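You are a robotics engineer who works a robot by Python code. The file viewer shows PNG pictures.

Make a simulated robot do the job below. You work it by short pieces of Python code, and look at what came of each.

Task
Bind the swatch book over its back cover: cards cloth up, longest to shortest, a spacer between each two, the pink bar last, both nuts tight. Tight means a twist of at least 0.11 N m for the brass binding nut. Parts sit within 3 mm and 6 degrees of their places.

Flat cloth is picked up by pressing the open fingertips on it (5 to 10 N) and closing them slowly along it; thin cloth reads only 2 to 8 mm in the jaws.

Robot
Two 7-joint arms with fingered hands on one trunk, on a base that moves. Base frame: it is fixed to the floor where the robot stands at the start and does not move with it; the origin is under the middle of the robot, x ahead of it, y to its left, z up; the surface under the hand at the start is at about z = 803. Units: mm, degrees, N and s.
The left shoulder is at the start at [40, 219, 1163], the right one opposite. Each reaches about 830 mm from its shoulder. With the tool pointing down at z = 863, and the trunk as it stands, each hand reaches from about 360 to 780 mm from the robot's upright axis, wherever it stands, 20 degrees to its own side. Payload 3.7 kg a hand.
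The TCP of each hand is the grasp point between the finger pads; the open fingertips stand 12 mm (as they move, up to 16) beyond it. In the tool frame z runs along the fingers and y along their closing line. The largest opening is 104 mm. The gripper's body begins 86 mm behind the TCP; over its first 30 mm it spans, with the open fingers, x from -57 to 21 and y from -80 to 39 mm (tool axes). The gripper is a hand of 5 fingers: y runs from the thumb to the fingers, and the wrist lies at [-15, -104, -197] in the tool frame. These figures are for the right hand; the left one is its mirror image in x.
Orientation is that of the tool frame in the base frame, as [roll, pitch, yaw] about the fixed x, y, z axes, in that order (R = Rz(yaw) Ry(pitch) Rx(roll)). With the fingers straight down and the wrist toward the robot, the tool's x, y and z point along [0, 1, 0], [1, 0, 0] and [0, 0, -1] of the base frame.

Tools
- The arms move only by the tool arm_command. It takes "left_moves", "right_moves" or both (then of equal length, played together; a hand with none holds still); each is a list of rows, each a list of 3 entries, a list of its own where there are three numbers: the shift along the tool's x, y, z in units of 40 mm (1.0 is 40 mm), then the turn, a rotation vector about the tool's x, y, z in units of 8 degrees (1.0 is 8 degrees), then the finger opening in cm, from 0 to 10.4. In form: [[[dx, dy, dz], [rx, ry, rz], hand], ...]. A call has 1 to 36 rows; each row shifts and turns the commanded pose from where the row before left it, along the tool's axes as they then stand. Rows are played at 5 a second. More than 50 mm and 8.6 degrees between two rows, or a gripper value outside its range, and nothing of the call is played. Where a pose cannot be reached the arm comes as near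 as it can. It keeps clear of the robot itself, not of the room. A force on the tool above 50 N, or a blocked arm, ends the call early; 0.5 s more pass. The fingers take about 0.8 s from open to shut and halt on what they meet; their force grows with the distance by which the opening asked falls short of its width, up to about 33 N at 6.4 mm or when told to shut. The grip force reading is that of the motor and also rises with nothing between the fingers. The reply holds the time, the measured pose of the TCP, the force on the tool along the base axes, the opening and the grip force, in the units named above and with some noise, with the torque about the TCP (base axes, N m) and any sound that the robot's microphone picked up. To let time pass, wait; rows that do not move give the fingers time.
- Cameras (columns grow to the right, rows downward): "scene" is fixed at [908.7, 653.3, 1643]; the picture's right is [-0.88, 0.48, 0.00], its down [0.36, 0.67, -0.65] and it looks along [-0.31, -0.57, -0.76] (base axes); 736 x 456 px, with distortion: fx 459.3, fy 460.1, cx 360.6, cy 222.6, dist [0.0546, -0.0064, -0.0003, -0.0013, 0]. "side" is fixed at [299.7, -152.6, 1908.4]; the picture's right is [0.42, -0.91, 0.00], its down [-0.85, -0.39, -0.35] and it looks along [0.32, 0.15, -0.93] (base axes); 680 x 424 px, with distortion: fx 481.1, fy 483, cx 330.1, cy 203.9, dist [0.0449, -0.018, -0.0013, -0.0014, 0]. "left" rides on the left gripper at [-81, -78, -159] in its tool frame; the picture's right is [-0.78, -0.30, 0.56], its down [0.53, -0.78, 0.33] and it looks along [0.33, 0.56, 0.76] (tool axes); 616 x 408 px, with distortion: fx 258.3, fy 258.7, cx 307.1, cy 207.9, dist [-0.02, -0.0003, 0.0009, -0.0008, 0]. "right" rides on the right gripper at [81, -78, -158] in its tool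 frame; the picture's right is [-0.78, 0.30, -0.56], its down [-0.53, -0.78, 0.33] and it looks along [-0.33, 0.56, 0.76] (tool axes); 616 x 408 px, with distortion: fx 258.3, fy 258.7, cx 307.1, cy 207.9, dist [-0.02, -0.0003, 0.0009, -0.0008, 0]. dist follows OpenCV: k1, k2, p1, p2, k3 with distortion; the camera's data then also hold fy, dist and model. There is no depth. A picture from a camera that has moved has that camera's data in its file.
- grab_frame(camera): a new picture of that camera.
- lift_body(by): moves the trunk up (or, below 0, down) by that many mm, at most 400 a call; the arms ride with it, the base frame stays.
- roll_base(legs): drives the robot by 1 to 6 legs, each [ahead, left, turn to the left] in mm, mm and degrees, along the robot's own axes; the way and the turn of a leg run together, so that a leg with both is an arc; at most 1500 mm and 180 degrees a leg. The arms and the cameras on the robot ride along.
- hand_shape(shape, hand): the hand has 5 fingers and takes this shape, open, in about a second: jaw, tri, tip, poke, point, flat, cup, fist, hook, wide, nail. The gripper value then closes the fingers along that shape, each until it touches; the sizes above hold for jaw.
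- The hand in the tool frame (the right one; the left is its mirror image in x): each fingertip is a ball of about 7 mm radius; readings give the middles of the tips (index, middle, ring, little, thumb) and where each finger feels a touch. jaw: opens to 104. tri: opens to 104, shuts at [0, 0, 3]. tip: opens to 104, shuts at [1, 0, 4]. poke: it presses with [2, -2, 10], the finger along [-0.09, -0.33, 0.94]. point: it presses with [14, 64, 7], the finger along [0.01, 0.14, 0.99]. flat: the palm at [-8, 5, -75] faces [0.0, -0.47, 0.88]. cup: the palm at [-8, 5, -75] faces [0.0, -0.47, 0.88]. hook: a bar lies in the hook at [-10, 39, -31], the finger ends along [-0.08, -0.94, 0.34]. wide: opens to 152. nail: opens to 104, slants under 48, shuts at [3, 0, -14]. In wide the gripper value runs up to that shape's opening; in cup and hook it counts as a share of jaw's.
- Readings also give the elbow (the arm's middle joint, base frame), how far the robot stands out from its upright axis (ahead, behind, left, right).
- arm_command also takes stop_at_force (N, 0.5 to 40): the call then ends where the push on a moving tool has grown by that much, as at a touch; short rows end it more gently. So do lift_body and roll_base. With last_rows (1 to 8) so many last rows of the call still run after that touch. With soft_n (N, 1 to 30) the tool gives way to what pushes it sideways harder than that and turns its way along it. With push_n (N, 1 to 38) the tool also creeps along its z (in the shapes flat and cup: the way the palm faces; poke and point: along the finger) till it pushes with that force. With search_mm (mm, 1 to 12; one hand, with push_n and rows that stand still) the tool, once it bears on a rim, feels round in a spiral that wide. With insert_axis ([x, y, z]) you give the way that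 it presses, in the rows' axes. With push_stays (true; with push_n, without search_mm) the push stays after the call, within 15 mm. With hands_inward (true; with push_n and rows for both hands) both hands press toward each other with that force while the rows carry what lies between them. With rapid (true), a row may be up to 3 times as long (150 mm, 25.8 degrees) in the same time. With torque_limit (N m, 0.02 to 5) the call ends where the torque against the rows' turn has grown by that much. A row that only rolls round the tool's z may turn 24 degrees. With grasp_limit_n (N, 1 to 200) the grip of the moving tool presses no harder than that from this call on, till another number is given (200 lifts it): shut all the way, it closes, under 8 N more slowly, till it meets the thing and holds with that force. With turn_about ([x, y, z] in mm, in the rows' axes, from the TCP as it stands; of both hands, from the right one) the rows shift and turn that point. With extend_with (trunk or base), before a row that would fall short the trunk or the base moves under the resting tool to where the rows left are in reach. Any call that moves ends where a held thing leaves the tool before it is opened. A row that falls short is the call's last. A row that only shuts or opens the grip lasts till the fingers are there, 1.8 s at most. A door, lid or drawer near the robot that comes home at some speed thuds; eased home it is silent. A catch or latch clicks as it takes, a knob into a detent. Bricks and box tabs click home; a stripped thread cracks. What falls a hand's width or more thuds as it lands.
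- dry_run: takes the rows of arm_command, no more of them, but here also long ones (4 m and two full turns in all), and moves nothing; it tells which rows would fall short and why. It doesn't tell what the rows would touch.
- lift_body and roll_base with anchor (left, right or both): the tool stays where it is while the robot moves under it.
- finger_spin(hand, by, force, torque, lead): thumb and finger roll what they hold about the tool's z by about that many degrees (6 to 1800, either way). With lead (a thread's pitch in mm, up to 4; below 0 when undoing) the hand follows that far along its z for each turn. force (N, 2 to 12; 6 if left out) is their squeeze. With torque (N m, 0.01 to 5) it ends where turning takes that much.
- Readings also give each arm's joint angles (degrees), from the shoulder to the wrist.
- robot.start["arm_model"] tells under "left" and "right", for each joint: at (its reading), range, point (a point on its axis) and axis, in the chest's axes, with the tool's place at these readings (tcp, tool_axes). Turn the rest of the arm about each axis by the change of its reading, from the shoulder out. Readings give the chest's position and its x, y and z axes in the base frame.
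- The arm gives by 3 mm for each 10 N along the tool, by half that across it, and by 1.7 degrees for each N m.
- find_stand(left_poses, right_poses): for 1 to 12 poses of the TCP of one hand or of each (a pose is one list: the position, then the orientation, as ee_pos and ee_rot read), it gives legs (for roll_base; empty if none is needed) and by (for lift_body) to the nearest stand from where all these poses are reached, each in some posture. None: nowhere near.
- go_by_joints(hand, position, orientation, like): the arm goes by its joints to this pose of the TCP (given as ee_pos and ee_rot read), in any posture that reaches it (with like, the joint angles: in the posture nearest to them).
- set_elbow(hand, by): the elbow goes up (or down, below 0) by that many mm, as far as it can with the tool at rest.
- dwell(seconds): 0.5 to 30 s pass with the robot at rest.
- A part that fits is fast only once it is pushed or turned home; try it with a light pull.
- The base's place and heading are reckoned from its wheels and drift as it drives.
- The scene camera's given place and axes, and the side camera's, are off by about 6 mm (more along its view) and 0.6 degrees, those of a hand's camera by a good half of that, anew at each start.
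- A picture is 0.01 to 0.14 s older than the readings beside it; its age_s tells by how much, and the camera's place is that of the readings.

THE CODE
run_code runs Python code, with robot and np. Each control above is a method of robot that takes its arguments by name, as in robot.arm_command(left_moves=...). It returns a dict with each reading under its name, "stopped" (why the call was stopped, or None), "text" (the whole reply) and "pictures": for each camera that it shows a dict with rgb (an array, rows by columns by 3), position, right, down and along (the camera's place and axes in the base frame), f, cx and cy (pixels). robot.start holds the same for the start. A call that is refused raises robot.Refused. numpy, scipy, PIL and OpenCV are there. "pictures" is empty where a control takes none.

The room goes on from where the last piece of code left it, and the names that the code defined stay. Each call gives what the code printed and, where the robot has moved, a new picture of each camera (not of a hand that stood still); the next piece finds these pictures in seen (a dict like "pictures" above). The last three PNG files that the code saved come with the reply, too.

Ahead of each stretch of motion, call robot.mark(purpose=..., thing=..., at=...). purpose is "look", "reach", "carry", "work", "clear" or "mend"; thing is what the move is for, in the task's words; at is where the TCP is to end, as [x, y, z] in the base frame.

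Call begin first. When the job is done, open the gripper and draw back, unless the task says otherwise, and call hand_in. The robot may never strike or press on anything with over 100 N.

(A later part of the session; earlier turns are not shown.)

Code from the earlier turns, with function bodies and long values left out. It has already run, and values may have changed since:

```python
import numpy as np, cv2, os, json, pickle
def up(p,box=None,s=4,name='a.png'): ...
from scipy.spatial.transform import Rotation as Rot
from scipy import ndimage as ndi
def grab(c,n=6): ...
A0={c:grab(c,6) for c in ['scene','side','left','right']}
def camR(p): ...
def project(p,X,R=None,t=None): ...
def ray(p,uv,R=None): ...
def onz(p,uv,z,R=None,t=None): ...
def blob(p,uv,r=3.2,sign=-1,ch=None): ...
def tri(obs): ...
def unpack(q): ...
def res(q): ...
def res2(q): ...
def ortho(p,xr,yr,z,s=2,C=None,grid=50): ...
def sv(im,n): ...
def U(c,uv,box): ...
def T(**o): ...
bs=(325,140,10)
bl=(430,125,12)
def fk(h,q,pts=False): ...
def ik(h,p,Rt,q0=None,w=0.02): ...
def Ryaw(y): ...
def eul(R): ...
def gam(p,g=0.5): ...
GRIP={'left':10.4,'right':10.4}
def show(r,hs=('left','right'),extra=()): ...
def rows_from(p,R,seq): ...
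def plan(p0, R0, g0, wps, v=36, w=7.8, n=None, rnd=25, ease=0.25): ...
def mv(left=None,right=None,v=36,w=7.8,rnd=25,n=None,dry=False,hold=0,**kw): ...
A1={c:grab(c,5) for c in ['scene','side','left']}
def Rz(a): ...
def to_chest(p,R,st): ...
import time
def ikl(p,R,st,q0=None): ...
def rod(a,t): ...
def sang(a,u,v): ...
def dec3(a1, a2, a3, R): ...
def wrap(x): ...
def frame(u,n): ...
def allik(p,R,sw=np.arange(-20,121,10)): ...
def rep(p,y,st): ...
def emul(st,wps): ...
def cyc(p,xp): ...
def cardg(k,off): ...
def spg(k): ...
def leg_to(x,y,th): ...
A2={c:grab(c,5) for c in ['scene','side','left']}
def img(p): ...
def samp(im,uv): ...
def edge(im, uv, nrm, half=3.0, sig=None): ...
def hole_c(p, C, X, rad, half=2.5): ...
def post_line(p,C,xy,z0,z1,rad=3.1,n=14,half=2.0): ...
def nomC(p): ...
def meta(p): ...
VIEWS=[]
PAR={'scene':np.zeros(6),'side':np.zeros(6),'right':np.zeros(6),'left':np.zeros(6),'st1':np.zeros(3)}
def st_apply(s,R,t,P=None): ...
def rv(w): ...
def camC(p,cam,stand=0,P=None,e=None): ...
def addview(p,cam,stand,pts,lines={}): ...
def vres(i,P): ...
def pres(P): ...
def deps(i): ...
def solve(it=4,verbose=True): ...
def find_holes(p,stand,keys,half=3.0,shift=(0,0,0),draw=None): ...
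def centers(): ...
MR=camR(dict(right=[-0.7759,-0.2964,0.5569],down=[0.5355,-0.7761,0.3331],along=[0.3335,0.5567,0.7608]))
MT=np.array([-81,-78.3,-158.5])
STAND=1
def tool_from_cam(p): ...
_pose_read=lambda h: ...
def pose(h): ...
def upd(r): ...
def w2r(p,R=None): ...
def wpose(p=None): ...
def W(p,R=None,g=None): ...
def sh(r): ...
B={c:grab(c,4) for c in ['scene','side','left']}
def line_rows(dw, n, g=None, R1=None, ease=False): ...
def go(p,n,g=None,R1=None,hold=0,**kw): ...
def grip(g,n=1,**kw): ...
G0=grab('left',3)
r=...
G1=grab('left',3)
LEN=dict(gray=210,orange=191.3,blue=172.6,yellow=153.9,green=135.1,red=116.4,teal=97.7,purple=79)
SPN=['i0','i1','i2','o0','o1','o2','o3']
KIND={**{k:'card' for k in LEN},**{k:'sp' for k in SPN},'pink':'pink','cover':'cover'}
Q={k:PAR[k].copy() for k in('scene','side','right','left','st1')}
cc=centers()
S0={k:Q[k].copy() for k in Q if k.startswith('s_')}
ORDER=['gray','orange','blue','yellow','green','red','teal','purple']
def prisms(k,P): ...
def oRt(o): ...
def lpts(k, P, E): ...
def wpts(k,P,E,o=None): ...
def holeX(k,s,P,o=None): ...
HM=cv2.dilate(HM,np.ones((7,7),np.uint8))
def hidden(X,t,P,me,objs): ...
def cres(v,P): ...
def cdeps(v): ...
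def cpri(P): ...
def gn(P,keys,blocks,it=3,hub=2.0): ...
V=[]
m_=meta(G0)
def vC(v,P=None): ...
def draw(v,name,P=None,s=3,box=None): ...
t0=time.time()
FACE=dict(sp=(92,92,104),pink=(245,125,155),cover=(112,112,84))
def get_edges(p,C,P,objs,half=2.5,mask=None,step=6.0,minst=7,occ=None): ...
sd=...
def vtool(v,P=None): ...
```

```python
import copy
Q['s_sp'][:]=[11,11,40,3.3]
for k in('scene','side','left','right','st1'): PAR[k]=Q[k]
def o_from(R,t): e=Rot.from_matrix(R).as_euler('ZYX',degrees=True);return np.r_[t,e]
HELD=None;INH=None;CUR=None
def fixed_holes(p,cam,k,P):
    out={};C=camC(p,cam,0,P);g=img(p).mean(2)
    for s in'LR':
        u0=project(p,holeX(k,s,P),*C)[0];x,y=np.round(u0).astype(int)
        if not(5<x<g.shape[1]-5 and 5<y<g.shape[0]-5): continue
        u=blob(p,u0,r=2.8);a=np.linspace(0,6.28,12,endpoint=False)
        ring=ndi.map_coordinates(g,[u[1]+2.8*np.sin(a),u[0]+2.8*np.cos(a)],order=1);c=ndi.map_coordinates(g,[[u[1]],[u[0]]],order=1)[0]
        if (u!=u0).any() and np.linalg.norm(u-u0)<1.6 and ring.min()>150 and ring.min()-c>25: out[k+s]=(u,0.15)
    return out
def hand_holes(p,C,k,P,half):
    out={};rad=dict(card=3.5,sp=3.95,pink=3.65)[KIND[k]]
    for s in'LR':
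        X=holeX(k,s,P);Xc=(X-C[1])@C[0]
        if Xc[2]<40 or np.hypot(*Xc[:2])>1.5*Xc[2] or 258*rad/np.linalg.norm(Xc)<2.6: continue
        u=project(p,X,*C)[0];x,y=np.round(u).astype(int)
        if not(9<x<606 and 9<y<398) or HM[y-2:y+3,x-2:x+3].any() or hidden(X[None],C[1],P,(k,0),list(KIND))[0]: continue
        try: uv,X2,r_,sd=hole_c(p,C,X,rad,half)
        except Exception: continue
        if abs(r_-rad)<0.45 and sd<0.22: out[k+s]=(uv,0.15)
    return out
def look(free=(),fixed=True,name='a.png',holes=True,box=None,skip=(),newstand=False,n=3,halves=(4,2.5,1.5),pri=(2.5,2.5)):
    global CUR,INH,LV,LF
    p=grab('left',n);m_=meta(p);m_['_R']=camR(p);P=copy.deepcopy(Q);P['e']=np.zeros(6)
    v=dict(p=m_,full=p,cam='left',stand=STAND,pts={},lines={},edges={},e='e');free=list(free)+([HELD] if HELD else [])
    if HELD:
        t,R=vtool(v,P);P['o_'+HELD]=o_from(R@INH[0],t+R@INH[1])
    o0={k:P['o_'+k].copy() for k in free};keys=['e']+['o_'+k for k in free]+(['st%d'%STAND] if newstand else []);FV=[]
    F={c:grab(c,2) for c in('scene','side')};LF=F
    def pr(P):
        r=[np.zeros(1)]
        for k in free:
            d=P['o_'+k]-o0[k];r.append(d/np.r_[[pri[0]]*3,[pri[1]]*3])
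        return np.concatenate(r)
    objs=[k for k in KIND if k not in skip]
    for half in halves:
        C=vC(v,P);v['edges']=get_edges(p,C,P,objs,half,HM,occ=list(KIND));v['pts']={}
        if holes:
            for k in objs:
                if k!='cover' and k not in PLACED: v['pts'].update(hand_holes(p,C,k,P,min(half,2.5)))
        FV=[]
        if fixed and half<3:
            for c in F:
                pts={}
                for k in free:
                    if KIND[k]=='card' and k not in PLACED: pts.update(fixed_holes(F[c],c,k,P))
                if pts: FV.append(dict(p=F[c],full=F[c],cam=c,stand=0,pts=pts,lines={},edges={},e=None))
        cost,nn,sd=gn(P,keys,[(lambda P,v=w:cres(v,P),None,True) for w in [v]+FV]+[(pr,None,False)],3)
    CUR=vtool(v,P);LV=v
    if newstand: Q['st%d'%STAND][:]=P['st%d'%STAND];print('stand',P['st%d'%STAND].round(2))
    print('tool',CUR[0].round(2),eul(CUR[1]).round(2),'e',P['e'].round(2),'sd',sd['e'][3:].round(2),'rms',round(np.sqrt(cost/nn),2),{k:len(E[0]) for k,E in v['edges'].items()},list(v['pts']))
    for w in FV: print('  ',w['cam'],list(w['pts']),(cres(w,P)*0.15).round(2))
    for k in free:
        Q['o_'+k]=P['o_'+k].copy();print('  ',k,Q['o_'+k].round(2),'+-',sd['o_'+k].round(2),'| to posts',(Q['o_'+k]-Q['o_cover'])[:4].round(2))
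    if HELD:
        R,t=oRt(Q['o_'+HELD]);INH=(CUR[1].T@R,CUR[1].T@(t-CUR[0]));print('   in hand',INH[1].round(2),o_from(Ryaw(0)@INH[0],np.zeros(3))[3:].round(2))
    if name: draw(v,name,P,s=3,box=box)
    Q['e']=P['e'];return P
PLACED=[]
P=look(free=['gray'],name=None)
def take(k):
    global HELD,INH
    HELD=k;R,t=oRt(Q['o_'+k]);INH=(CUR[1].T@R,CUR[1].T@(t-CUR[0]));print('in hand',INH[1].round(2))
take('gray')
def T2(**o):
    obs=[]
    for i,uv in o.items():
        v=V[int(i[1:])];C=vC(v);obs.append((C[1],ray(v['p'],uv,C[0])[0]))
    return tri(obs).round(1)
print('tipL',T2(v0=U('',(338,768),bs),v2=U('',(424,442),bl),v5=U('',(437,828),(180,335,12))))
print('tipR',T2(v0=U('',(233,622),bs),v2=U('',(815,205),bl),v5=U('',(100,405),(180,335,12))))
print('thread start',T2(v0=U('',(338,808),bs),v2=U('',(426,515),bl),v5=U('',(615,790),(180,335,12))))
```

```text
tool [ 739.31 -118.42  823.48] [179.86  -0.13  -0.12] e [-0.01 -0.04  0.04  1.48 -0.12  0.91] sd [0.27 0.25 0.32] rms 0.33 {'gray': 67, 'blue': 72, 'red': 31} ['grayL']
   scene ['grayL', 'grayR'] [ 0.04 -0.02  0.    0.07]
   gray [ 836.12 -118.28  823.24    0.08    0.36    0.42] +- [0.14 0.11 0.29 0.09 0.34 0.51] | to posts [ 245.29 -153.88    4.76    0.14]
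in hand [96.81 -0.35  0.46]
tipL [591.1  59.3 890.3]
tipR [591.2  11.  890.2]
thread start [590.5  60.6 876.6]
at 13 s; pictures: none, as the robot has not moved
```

```python
TIP=890.3
def pose(h): return w2r(*CUR) if h=='left' else _pose_read(h)
def wpose(p=None): return CUR
def cur_from_cam():
    global CUR
    t,R=tool_from_cam(robot.grab_frame(camera='left')['pictures']['left']);R,t=st_apply(STAND,R,t,Q);CUR=(t,R)
def sh(r):
    print('t',r['clock'],'stopped:',r['stopped'],'| read',r['left_ee_pos'],r['left_ee_rot'],'F',r['left_force'],'T',r['left_ft_torque'],'w',r['left_grip_width'],'gf',r['left_finger_force'],'q',r['left_joint angles'])
    skip=('left_ee_pos','left_ee_rot','left_force','left_ft_torque','left_grip_width','left_finger_force','left_joint angles','left_shape','clock','stopped','text','pictures','stands out','chest axes','trunk travel left (down, up)','robot x, y, heading','left_elbow','chest position')
    o={k:v for k,v in r.items() if k not in skip and not k.startswith('right') and 'allow a turn' not in k}
    if o: print('  ',o)
def tool_for(ztop,dxy=(0,0),tilt=True):
    # tool pose that puts the held part's holes on the post axes, its top at ztop
    oc=Q['o_cover'];Ro=Rz(oc[3]);Rt=Ro@INH[0].T
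    if not tilt:
        Rt=Ryaw(0);Rt=Rz(oc[3]-o_from(Rt@INH[0],np.zeros(3))[3])@Rt
    return np.r_[oc[:2]+dxy,ztop]-Rt@INH[1],Rt
def run(seq,**kw):
    global CUR
    rows=rows_from(*CUR,seq);r=upd(robot.arm_command(left_moves=rows,**kw));GRIP['left']=seq[-1][2]
    if r['stopped'] is None: CUR=(np.array(seq[-1][0],float),seq[-1][1])
    else: cur_from_cam()
    sh(r);return r
def dry(seq): print(robot.dry_run(left_moves=rows_from(*CUR,seq))['text'].split('left fingertips')[0].strip())
t,R=CUR;g=GRIP['left'];tp,Rp=tool_for(TIP+9.5,tilt=False);print(tp,eul(Rp))
seq=[(t+[0,0,5],R,g),(t+[0,0,14],R,g)]
seq+=plan(seq[-1][0],R,g,[(t+[-15,5,70],None,None),([640,-60,924],None,None),(np.r_[tp[:2]+[25,-12],922],Rp,None),(tp,Rp,None)],v=30,rnd=30)
for s_ in seq: print(s_[0].round(),end=' ')
dry(seq)
robot.mark(purpose='carry',thing='gray card (longest)',at=[float(x) for x in np.r_[tp[:2],826]])
r=run(seq)
P=look()
up(LF['scene'],(310,160,440,260),10,'b.png')
```

```text
[494.02302078  35.69212088 900.26185174] [180.           0.          -0.26670674]
[ 739. -118.  828.] [ 739. -118.  837.] [ 735. -117.  853.] [ 727. -114.  880.] [ 710. -104.  897.] [687. -90. 907.] [663. -75. 916.] [639. -59. 922.] [615. -43. 924.] [591. -26. 923.] [566.  -9. 923.] [542.   8. 922.] [516.  25. 917.] [501.  32. 907.] [494.  36. 900.] every row is in reach
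t 16.7 stopped: None | read [492.6, 37.5, 898.3] [179.8, -0.1, 0.0] F [-0.6, 0.2, -0.7] T [-0.02, -0.02, 0.02] w 75.9 gf 11.9 q [46.3, 96.9, -49.9, 127.3, 102.2, -48.6, -17.6]
   {'left_fingertips': [[-6.6, 44.0, 3.5], [10.8, 45.5, 4.2], [27.9, 45.3, 0.4], [42.1, 42.6, -13.2], [-0.3, -44.6, 3.2]], 'left_touch': [[-5.2, 39.8, 1.9], [10.5, 40.5, 3.5], [26.7, 40.2, 0.8], None, [-0.2, -40.0, 2.3]]}
tool [493.09  36.29 899.06] [179.98  -0.    -0.09] e [ 0.06  0.14  0.03 -0.38  1.12  0.62] sd [0.3  0.4  0.41] rms 0.5 {'gray': 67, 'blue': 30, 'yellow': 12, 'pink': 10} ['grayL']
   scene ['grayL', 'grayR'] [0.04 0.17 0.14 0.07]
   side ['grayL', 'grayR'] [0.25 0.04 0.29 0.1 ]
   gray [590.07  36.87 895.8    0.37   2.31   0.11] +- [0.16 0.22 0.26 0.1  0.37 0.49] | to posts [-0.76  1.27 77.33  0.43]
   in hand [96.98 -0.73  3.26] [0.46 2.31 0.13]
at 17 s; pictures: scene, left, side, a.png, b.png
```

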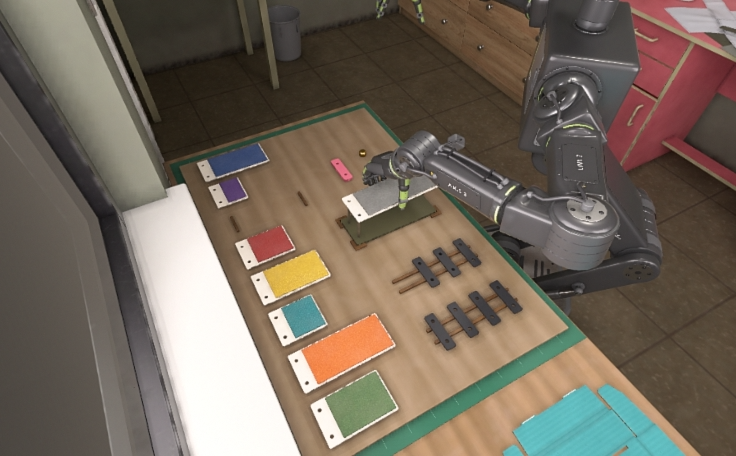

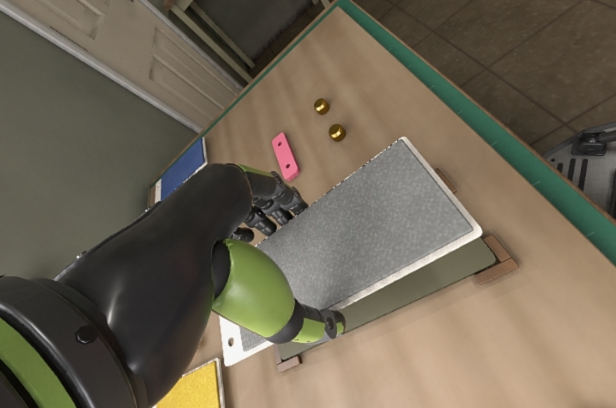

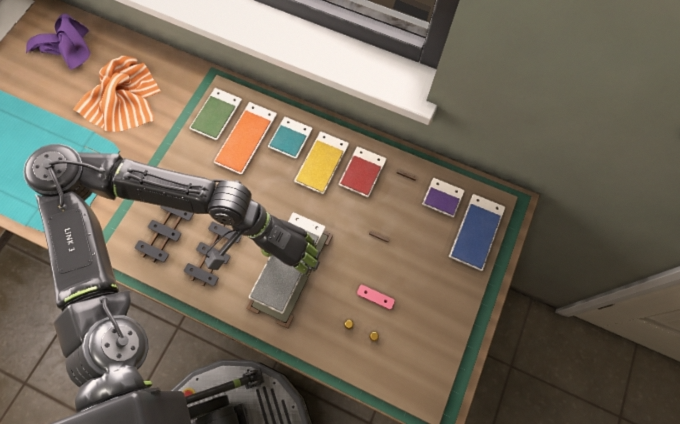

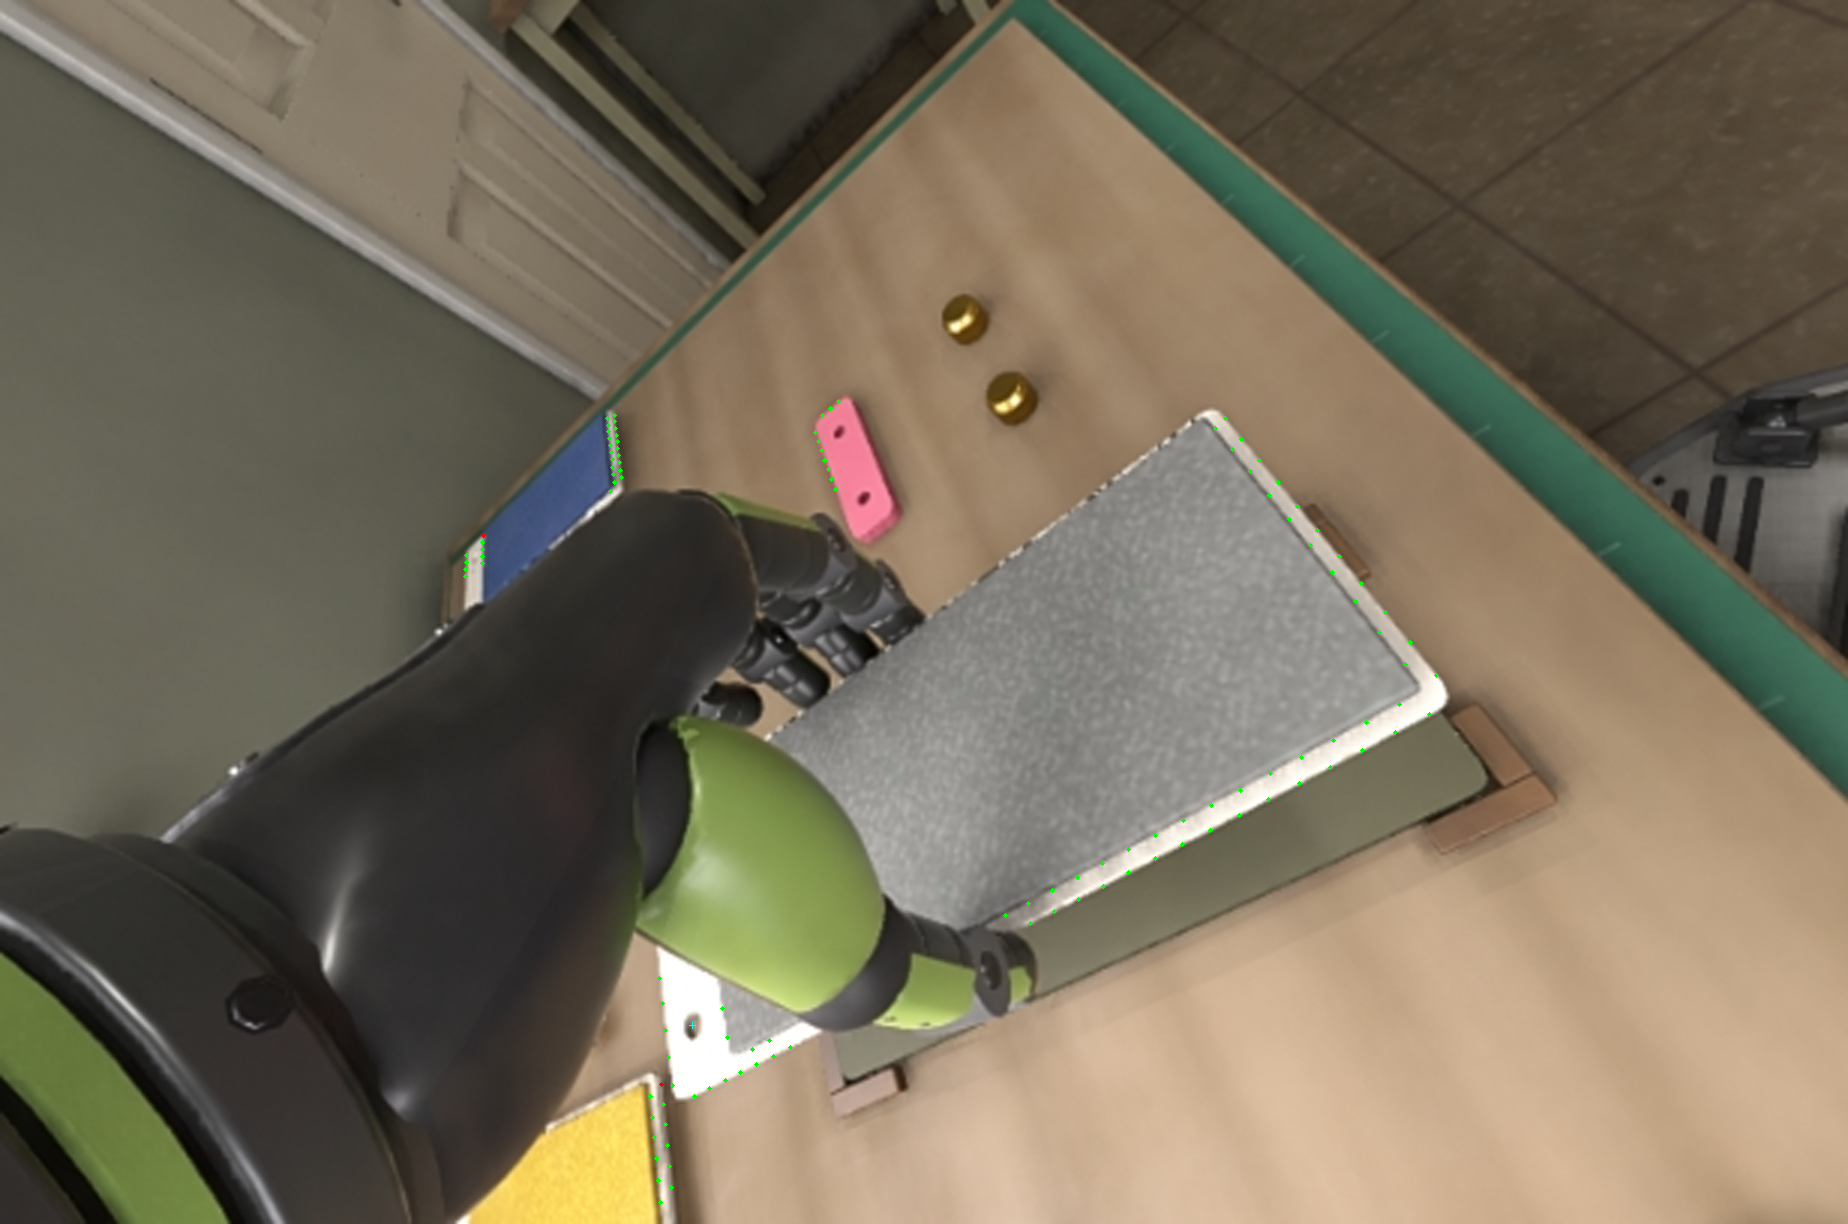

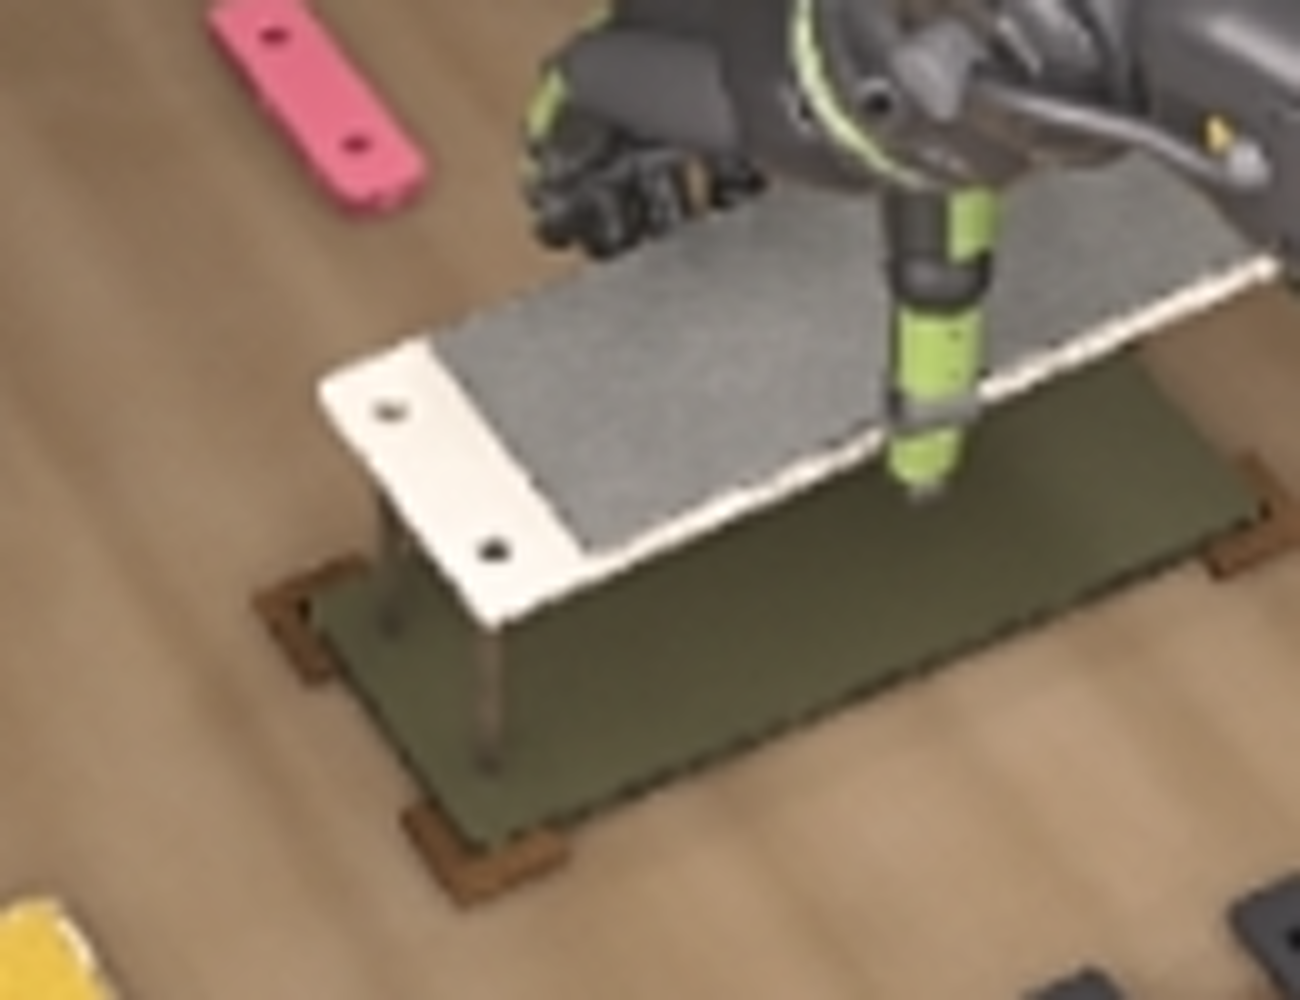

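```python
def tool_keep(ztop,dxy=(0,0)):
    # keep the tool's tilt, fix yaw and place
    t,R=CUR;oc=Q['o_cover'];Rt=Rz(oc[3]-o_from(R@INH[0],np.zeros(3))[3])@R
    return np.r_[oc[:2]+dxy,ztop]-Rt@INH[1],Rt
def thread(ztop,step=3.0,f=1.5,first=0.6,**kw):
    z0=Q['o_'+HELD][2];g=GRIP['left'];n=max(int(np.ceil((z0-first-ztop)/step)),1)
    seq=[(*tool_keep(z),g) for z in np.r_[z0-first,np.linspace(z0-first,ztop,n+1)[1:]]]
    return run(seq,stop_at_force=f,**kw)
r=thread(882.5)
P=look(box=(190,120,520,408))
up(LF['scene'],(310,160,440,260),10,'b.png')
```

```text
t 18.2 stopped: None | read [494.4, 37.8, 885.8] [180.0, 0.1, -0.5] F [0.0, 0.1, -0.8] T [0.01, 0.0, 0.0] w 75.9 gf 11.0 q [45.0, 96.2, -51.3, 126.6, 101.3, -46.9, -19.0]
   {'left_fingertips': [[-6.6, 44.0, 3.5], [10.8, 45.5, 4.2], [27.9, 43.3, -0.6], [42.1, 42.6, -13.2], [-0.3, -44.6, 3.2]], 'left_touch': [[-5.4, 40.3, 1.1], [11.6, 39.9, 2.2], [27.6, 39.2, 1.1], None, [0.2, -40.1, 3.3]]}
tool [494.57  34.56 884.86] [-179.93   -0.03   -0.53] e [-0.03 -0.1   0.08 -1.26 -0.74 -0.09] sd [0.36 0.41 0.36] rms 0.48 {'gray': 67, 'blue': 50, 'yellow': 11, 'pink': 11} ['pinkL']
   side ['grayL', 'grayR'] [ 0.2  -0.31 -0.14 -0.23]
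   gray [591.4   34.42 880.7   -0.07   2.41   1.8 ] +- [0.24 0.23 0.4  0.1  0.36 0.7 ] | to posts [ 0.57 -1.18 62.23 -0.01]
   in hand [96.83 -0.74  4.21] [0.45 2.44 1.73]
at 18 s; pictures: scene, left, side, a.png, b.png
```

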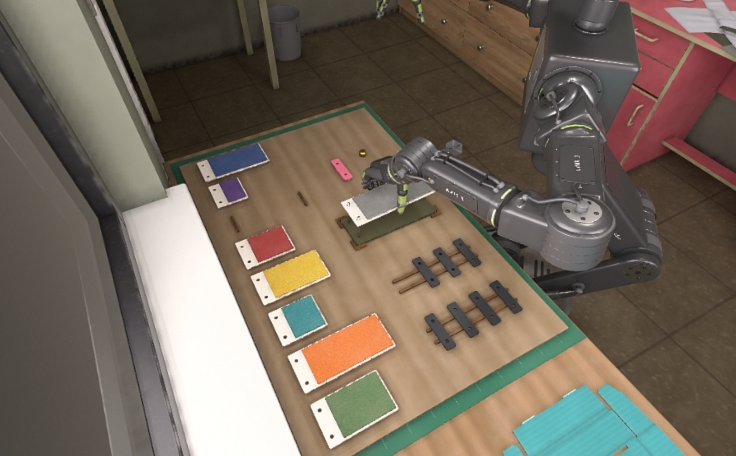

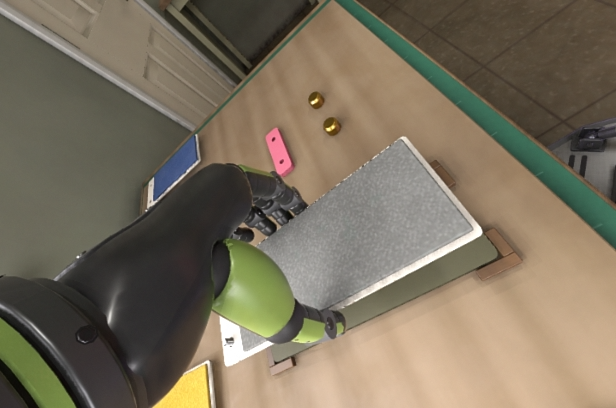

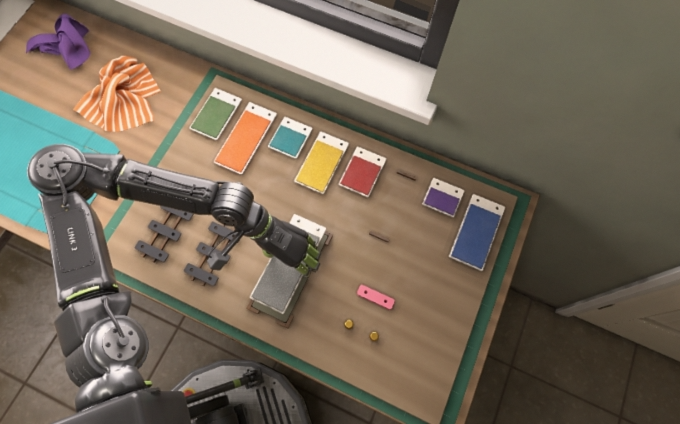

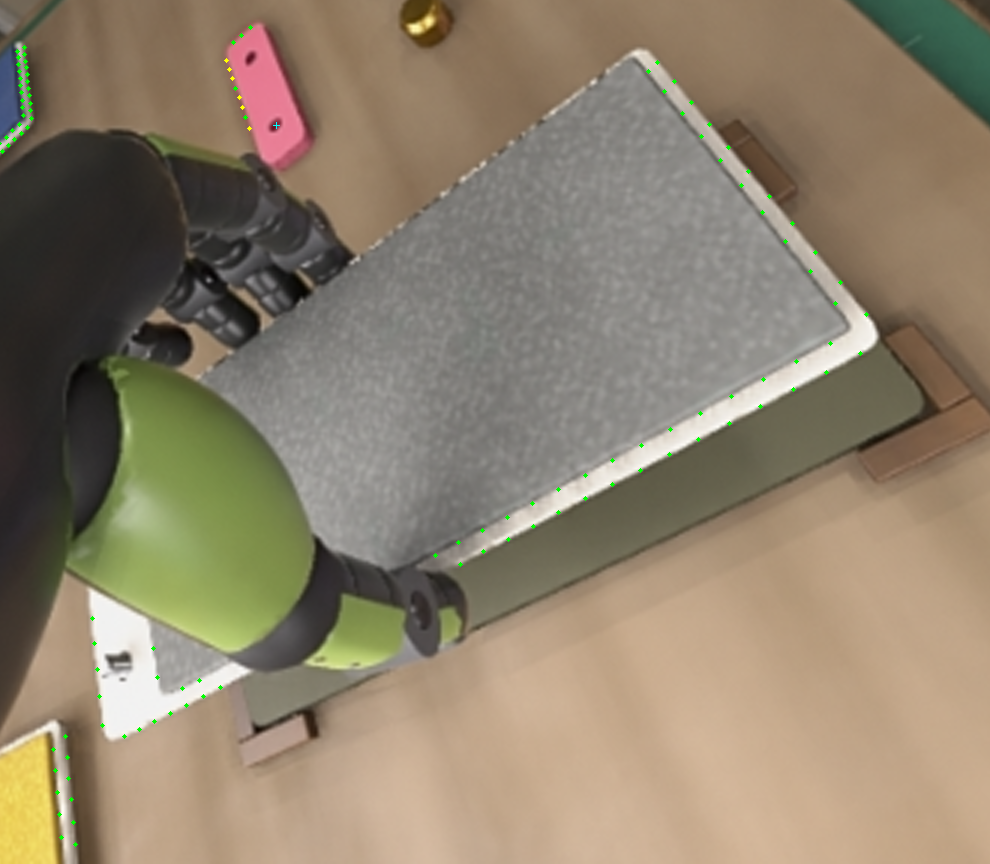

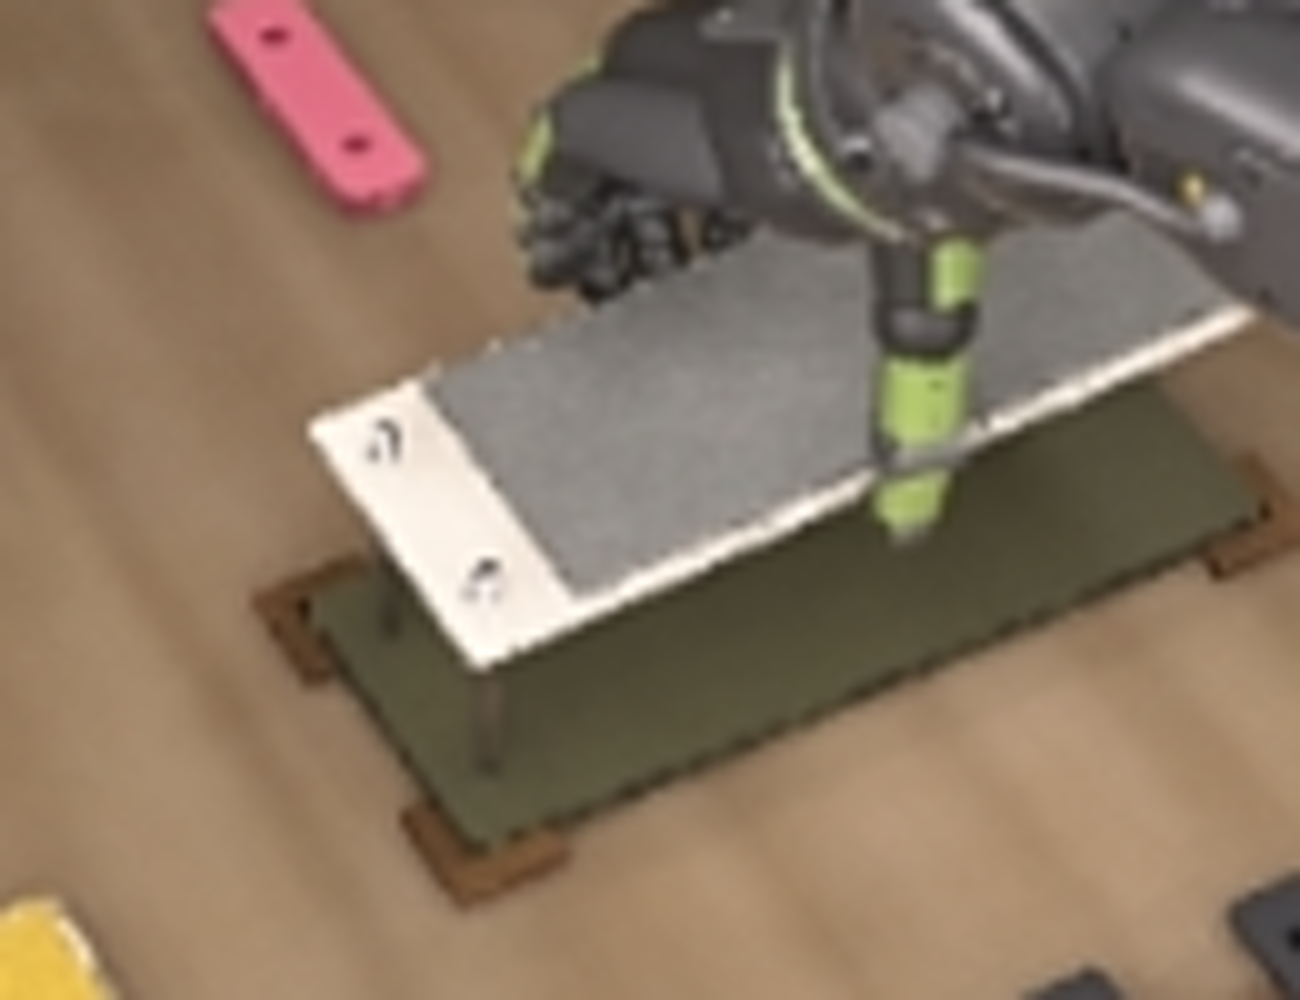

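```python
def down(z,step=5.0,f=2.5,dxy=(0,0),**kw):
    t,R=CUR;n=max(int(np.ceil((t[2]-z)/step)),1)
    return run([(np.r_[t[:2]+np.array(dxy)*min(1,(i+1)/2),zz],R,GRIP['left']) for i,zz in enumerate(np.linspace(t[2],z,n+1)[1:])],stop_at_force=f,**kw)
r=down(827.5)
P=look(fixed=False,box=(190,120,520,408))
up(LF['scene'],(310,160,450,260),10,'b.png')
```

```text
t 21.5 stopped: stopped in row 12 (left hand): the force on the tool changed by as much as was asked; the commanded pose now lies on the row's line, as far along as the tool got | read [494.4, 37.5, 829.7] [179.9, 0.0, -0.6] F [-0.4, 0.4, 1.3] T [-0.01, 0.01, 0.02] w 75.9 gf 10.7 q [39.4, 93.6, -56.9, 124.9, 94.3, -38.3, -19.6]
   {'left_fingertips': [[-5.4, 44.3, 3.5], [10.8, 45.5, 4.2], [27.7, 44.7, 0.5], [42.1, 42.6, -13.2], [-0.3, -44.6, 3.2]], 'left_touch': [[-5.0, 40.2, 3.8], [11.0, 39.7, 3.6], [27.3, 39.7, 1.0], None, [-0.1, -39.7, 3.0]], 'stopped in row 12 (left hand)': "the force on the tool changed by as much as was asked; the commanded pose now lies on the row's line, as far along as the tool got"}
tool [493.76  35.17 829.31] [179.97   0.08  -0.49] e [-0.06  0.03  0.21 -0.02 -0.22  1.29] sd [0.24 0.58 0.47] rms 0.44 {'gray': 66, 'blue': 90, 'purple': 17, 'pink': 14, 'cover': 5} ['pinkL']
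   gray [590.96  35.34 825.62   0.09   2.6    1.78] +- [0.15 0.43 0.53 0.11 0.37 0.79] | to posts [ 0.14 -0.25  7.15  0.15]
   in hand [97.21 -1.01  3.55] [0.58 2.52 1.8 ]
at 22 s; pictures: scene, left, side, a.png, b.png
```

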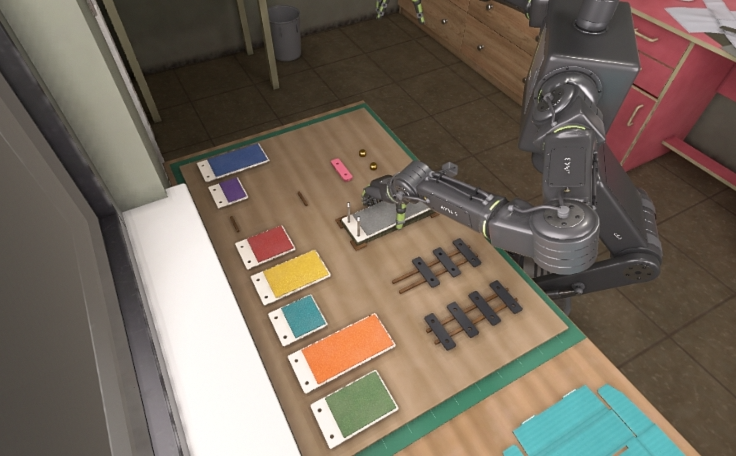

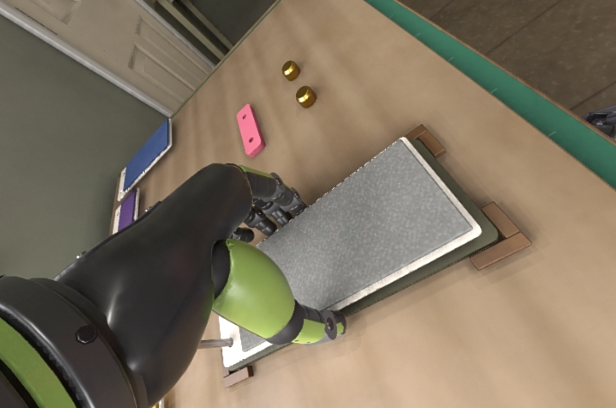

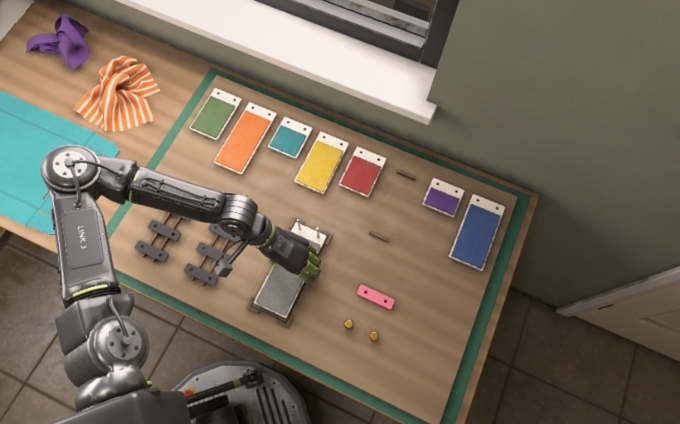

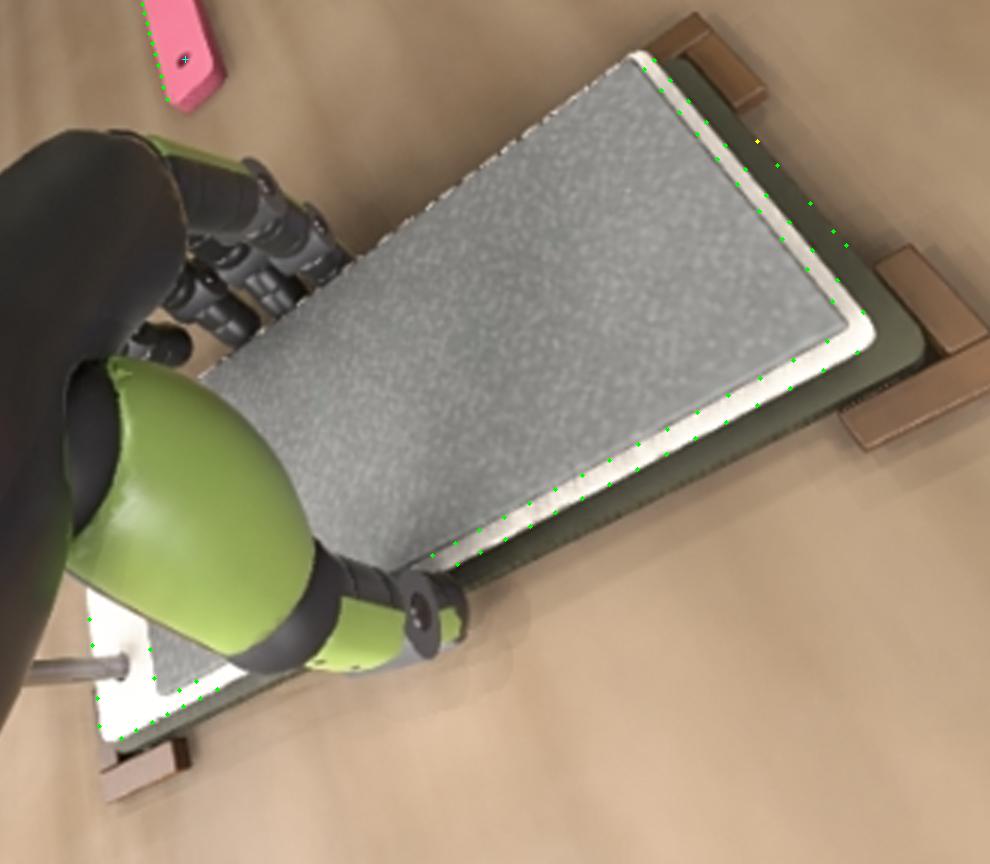

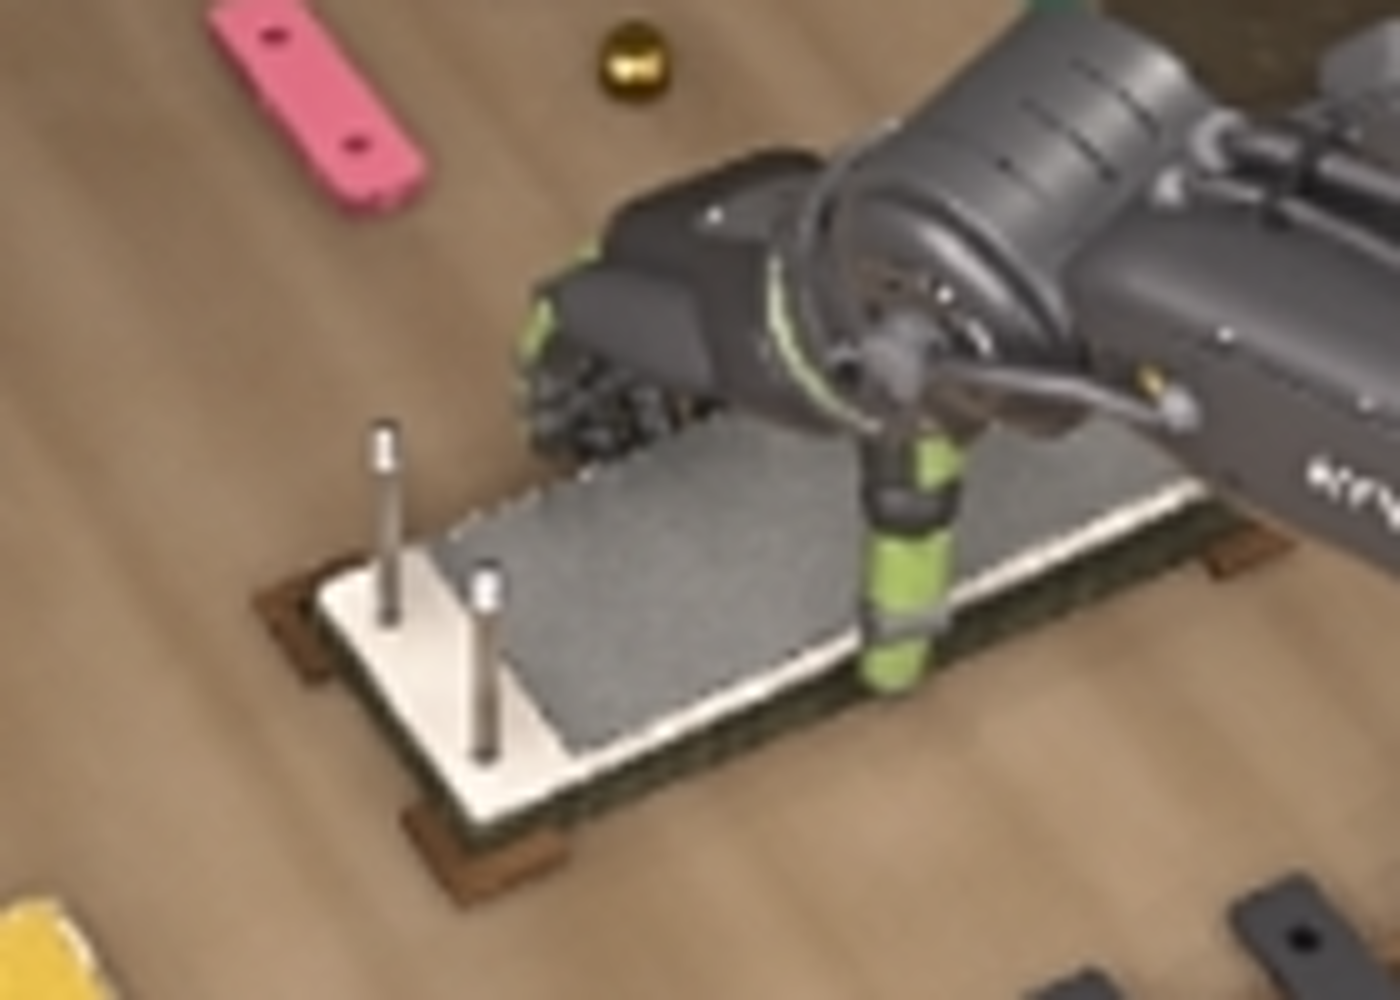

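```python
def release(g=8.8,ztop=None):
    global HELD,INH
    t,R=CUR;k=HELD;robot.mark(purpose='clear',thing=NAME(k),at=[float(x) for x in t+[0,0,25]])
    r=run([(t,R,g)]);oc=Q['o_cover']
    Q['o_'+k]=np.r_[oc[:2],ztop if ztop else STACK[-1]+THK[KIND[k]],oc[3],0,0];STACK.append(Q['o_'+k][2]);PLACED.append(k);HELD=None;INH=None
def NAME(k): return 'spacer' if k in SPN else 'pink bar' if k=='pink' else k+' card'
STACK=[Q['o_cover'][2]];THK=dict(card=3.25,sp=3.5,pink=6.5)
def sp_tool(k,z): o=Q['o_'+k];return np.array([o[0]-2.5,o[1]-0.3,z]),Ryaw(o[3])
t,R=CUR;tp,Rp=sp_tool('o3',846)
seq=[(t+[0,0,8],R,8.8)]+plan(t+[0,0,8],R,8.8,[(t+[-3,8,45],None,None),(tp+[10,-35,25],Rp,None),(tp,Rp,None)],v=36,rnd=30)
dry(seq)
release()
robot.mark(purpose='reach',thing='spacer',at=[float(x) for x in sp_tool('o3',824.8)[0]])
r=run(seq)
P=look(free=['gray'])
up(LF['scene'],(310,160,450,260),10,'b.png')
```

```text
every row is in reach
t 22.5 stopped: None | read [494.6, 37.1, 829.5] [179.9, 0.1, -0.6] F [-0.9, 0.6, -0.2] T [-0.01, 0.03, -0.02] w 86.2 gf 0.1 q [39.4, 93.5, -56.8, 124.9, 94.2, -38.5, -19.5]
   {'left_mean force': [0.17, -0.07, 0.79], 'left_fingertips': [[-6.6, 51.0, 3.1], [11.1, 51.4, 4.9], [27.6, 50.9, 0.0], [41.9, 48.8, -14.8], [0.1, -51.2, 2.2]]}
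t 26.1 stopped: None | read [399.1, 348.2, 845.0] [179.9, 0.0, -0.5] F [0.4, 0.3, -0.1] T [0.0, -0.03, 0.02] w 86.5 gf 0.0 q [63.7, 146.3, -103.7, 120.0, 142.2, -55.2, -104.0]
   {'left_fingertips': [[-6.6, 51.0, 3.1], [11.1, 51.4, 4.9], [27.6, 50.9, 0.0], [43.4, 51.9, -16.3], [0.0, -52.1, 3.4]]}
tool [400.04 346.39 844.94] [179.89   0.07  -0.58] e [-0.02  0.07  0.07 -0.52 -0.02  0.3 ] sd [0.2  0.2  0.37] rms 0.71 {'gray': 103, 'blue': 21, 'yellow': 4, 'red': 67, 'purple': 21, 'i1': 1, 'i2': 8, 'o0': 2, 'o1': 5, 'o3': 11, 'pink': 14} ['o3L']
   gray [590.11  38.34 824.36   1.75  -0.76   1.21] +- [0.65 0.96 0.49 0.65 0.34 0.71] | to posts [-0.72  2.74  5.89  1.81]
at 26 s; pictures: scene, left, side, a.png, b.png
```

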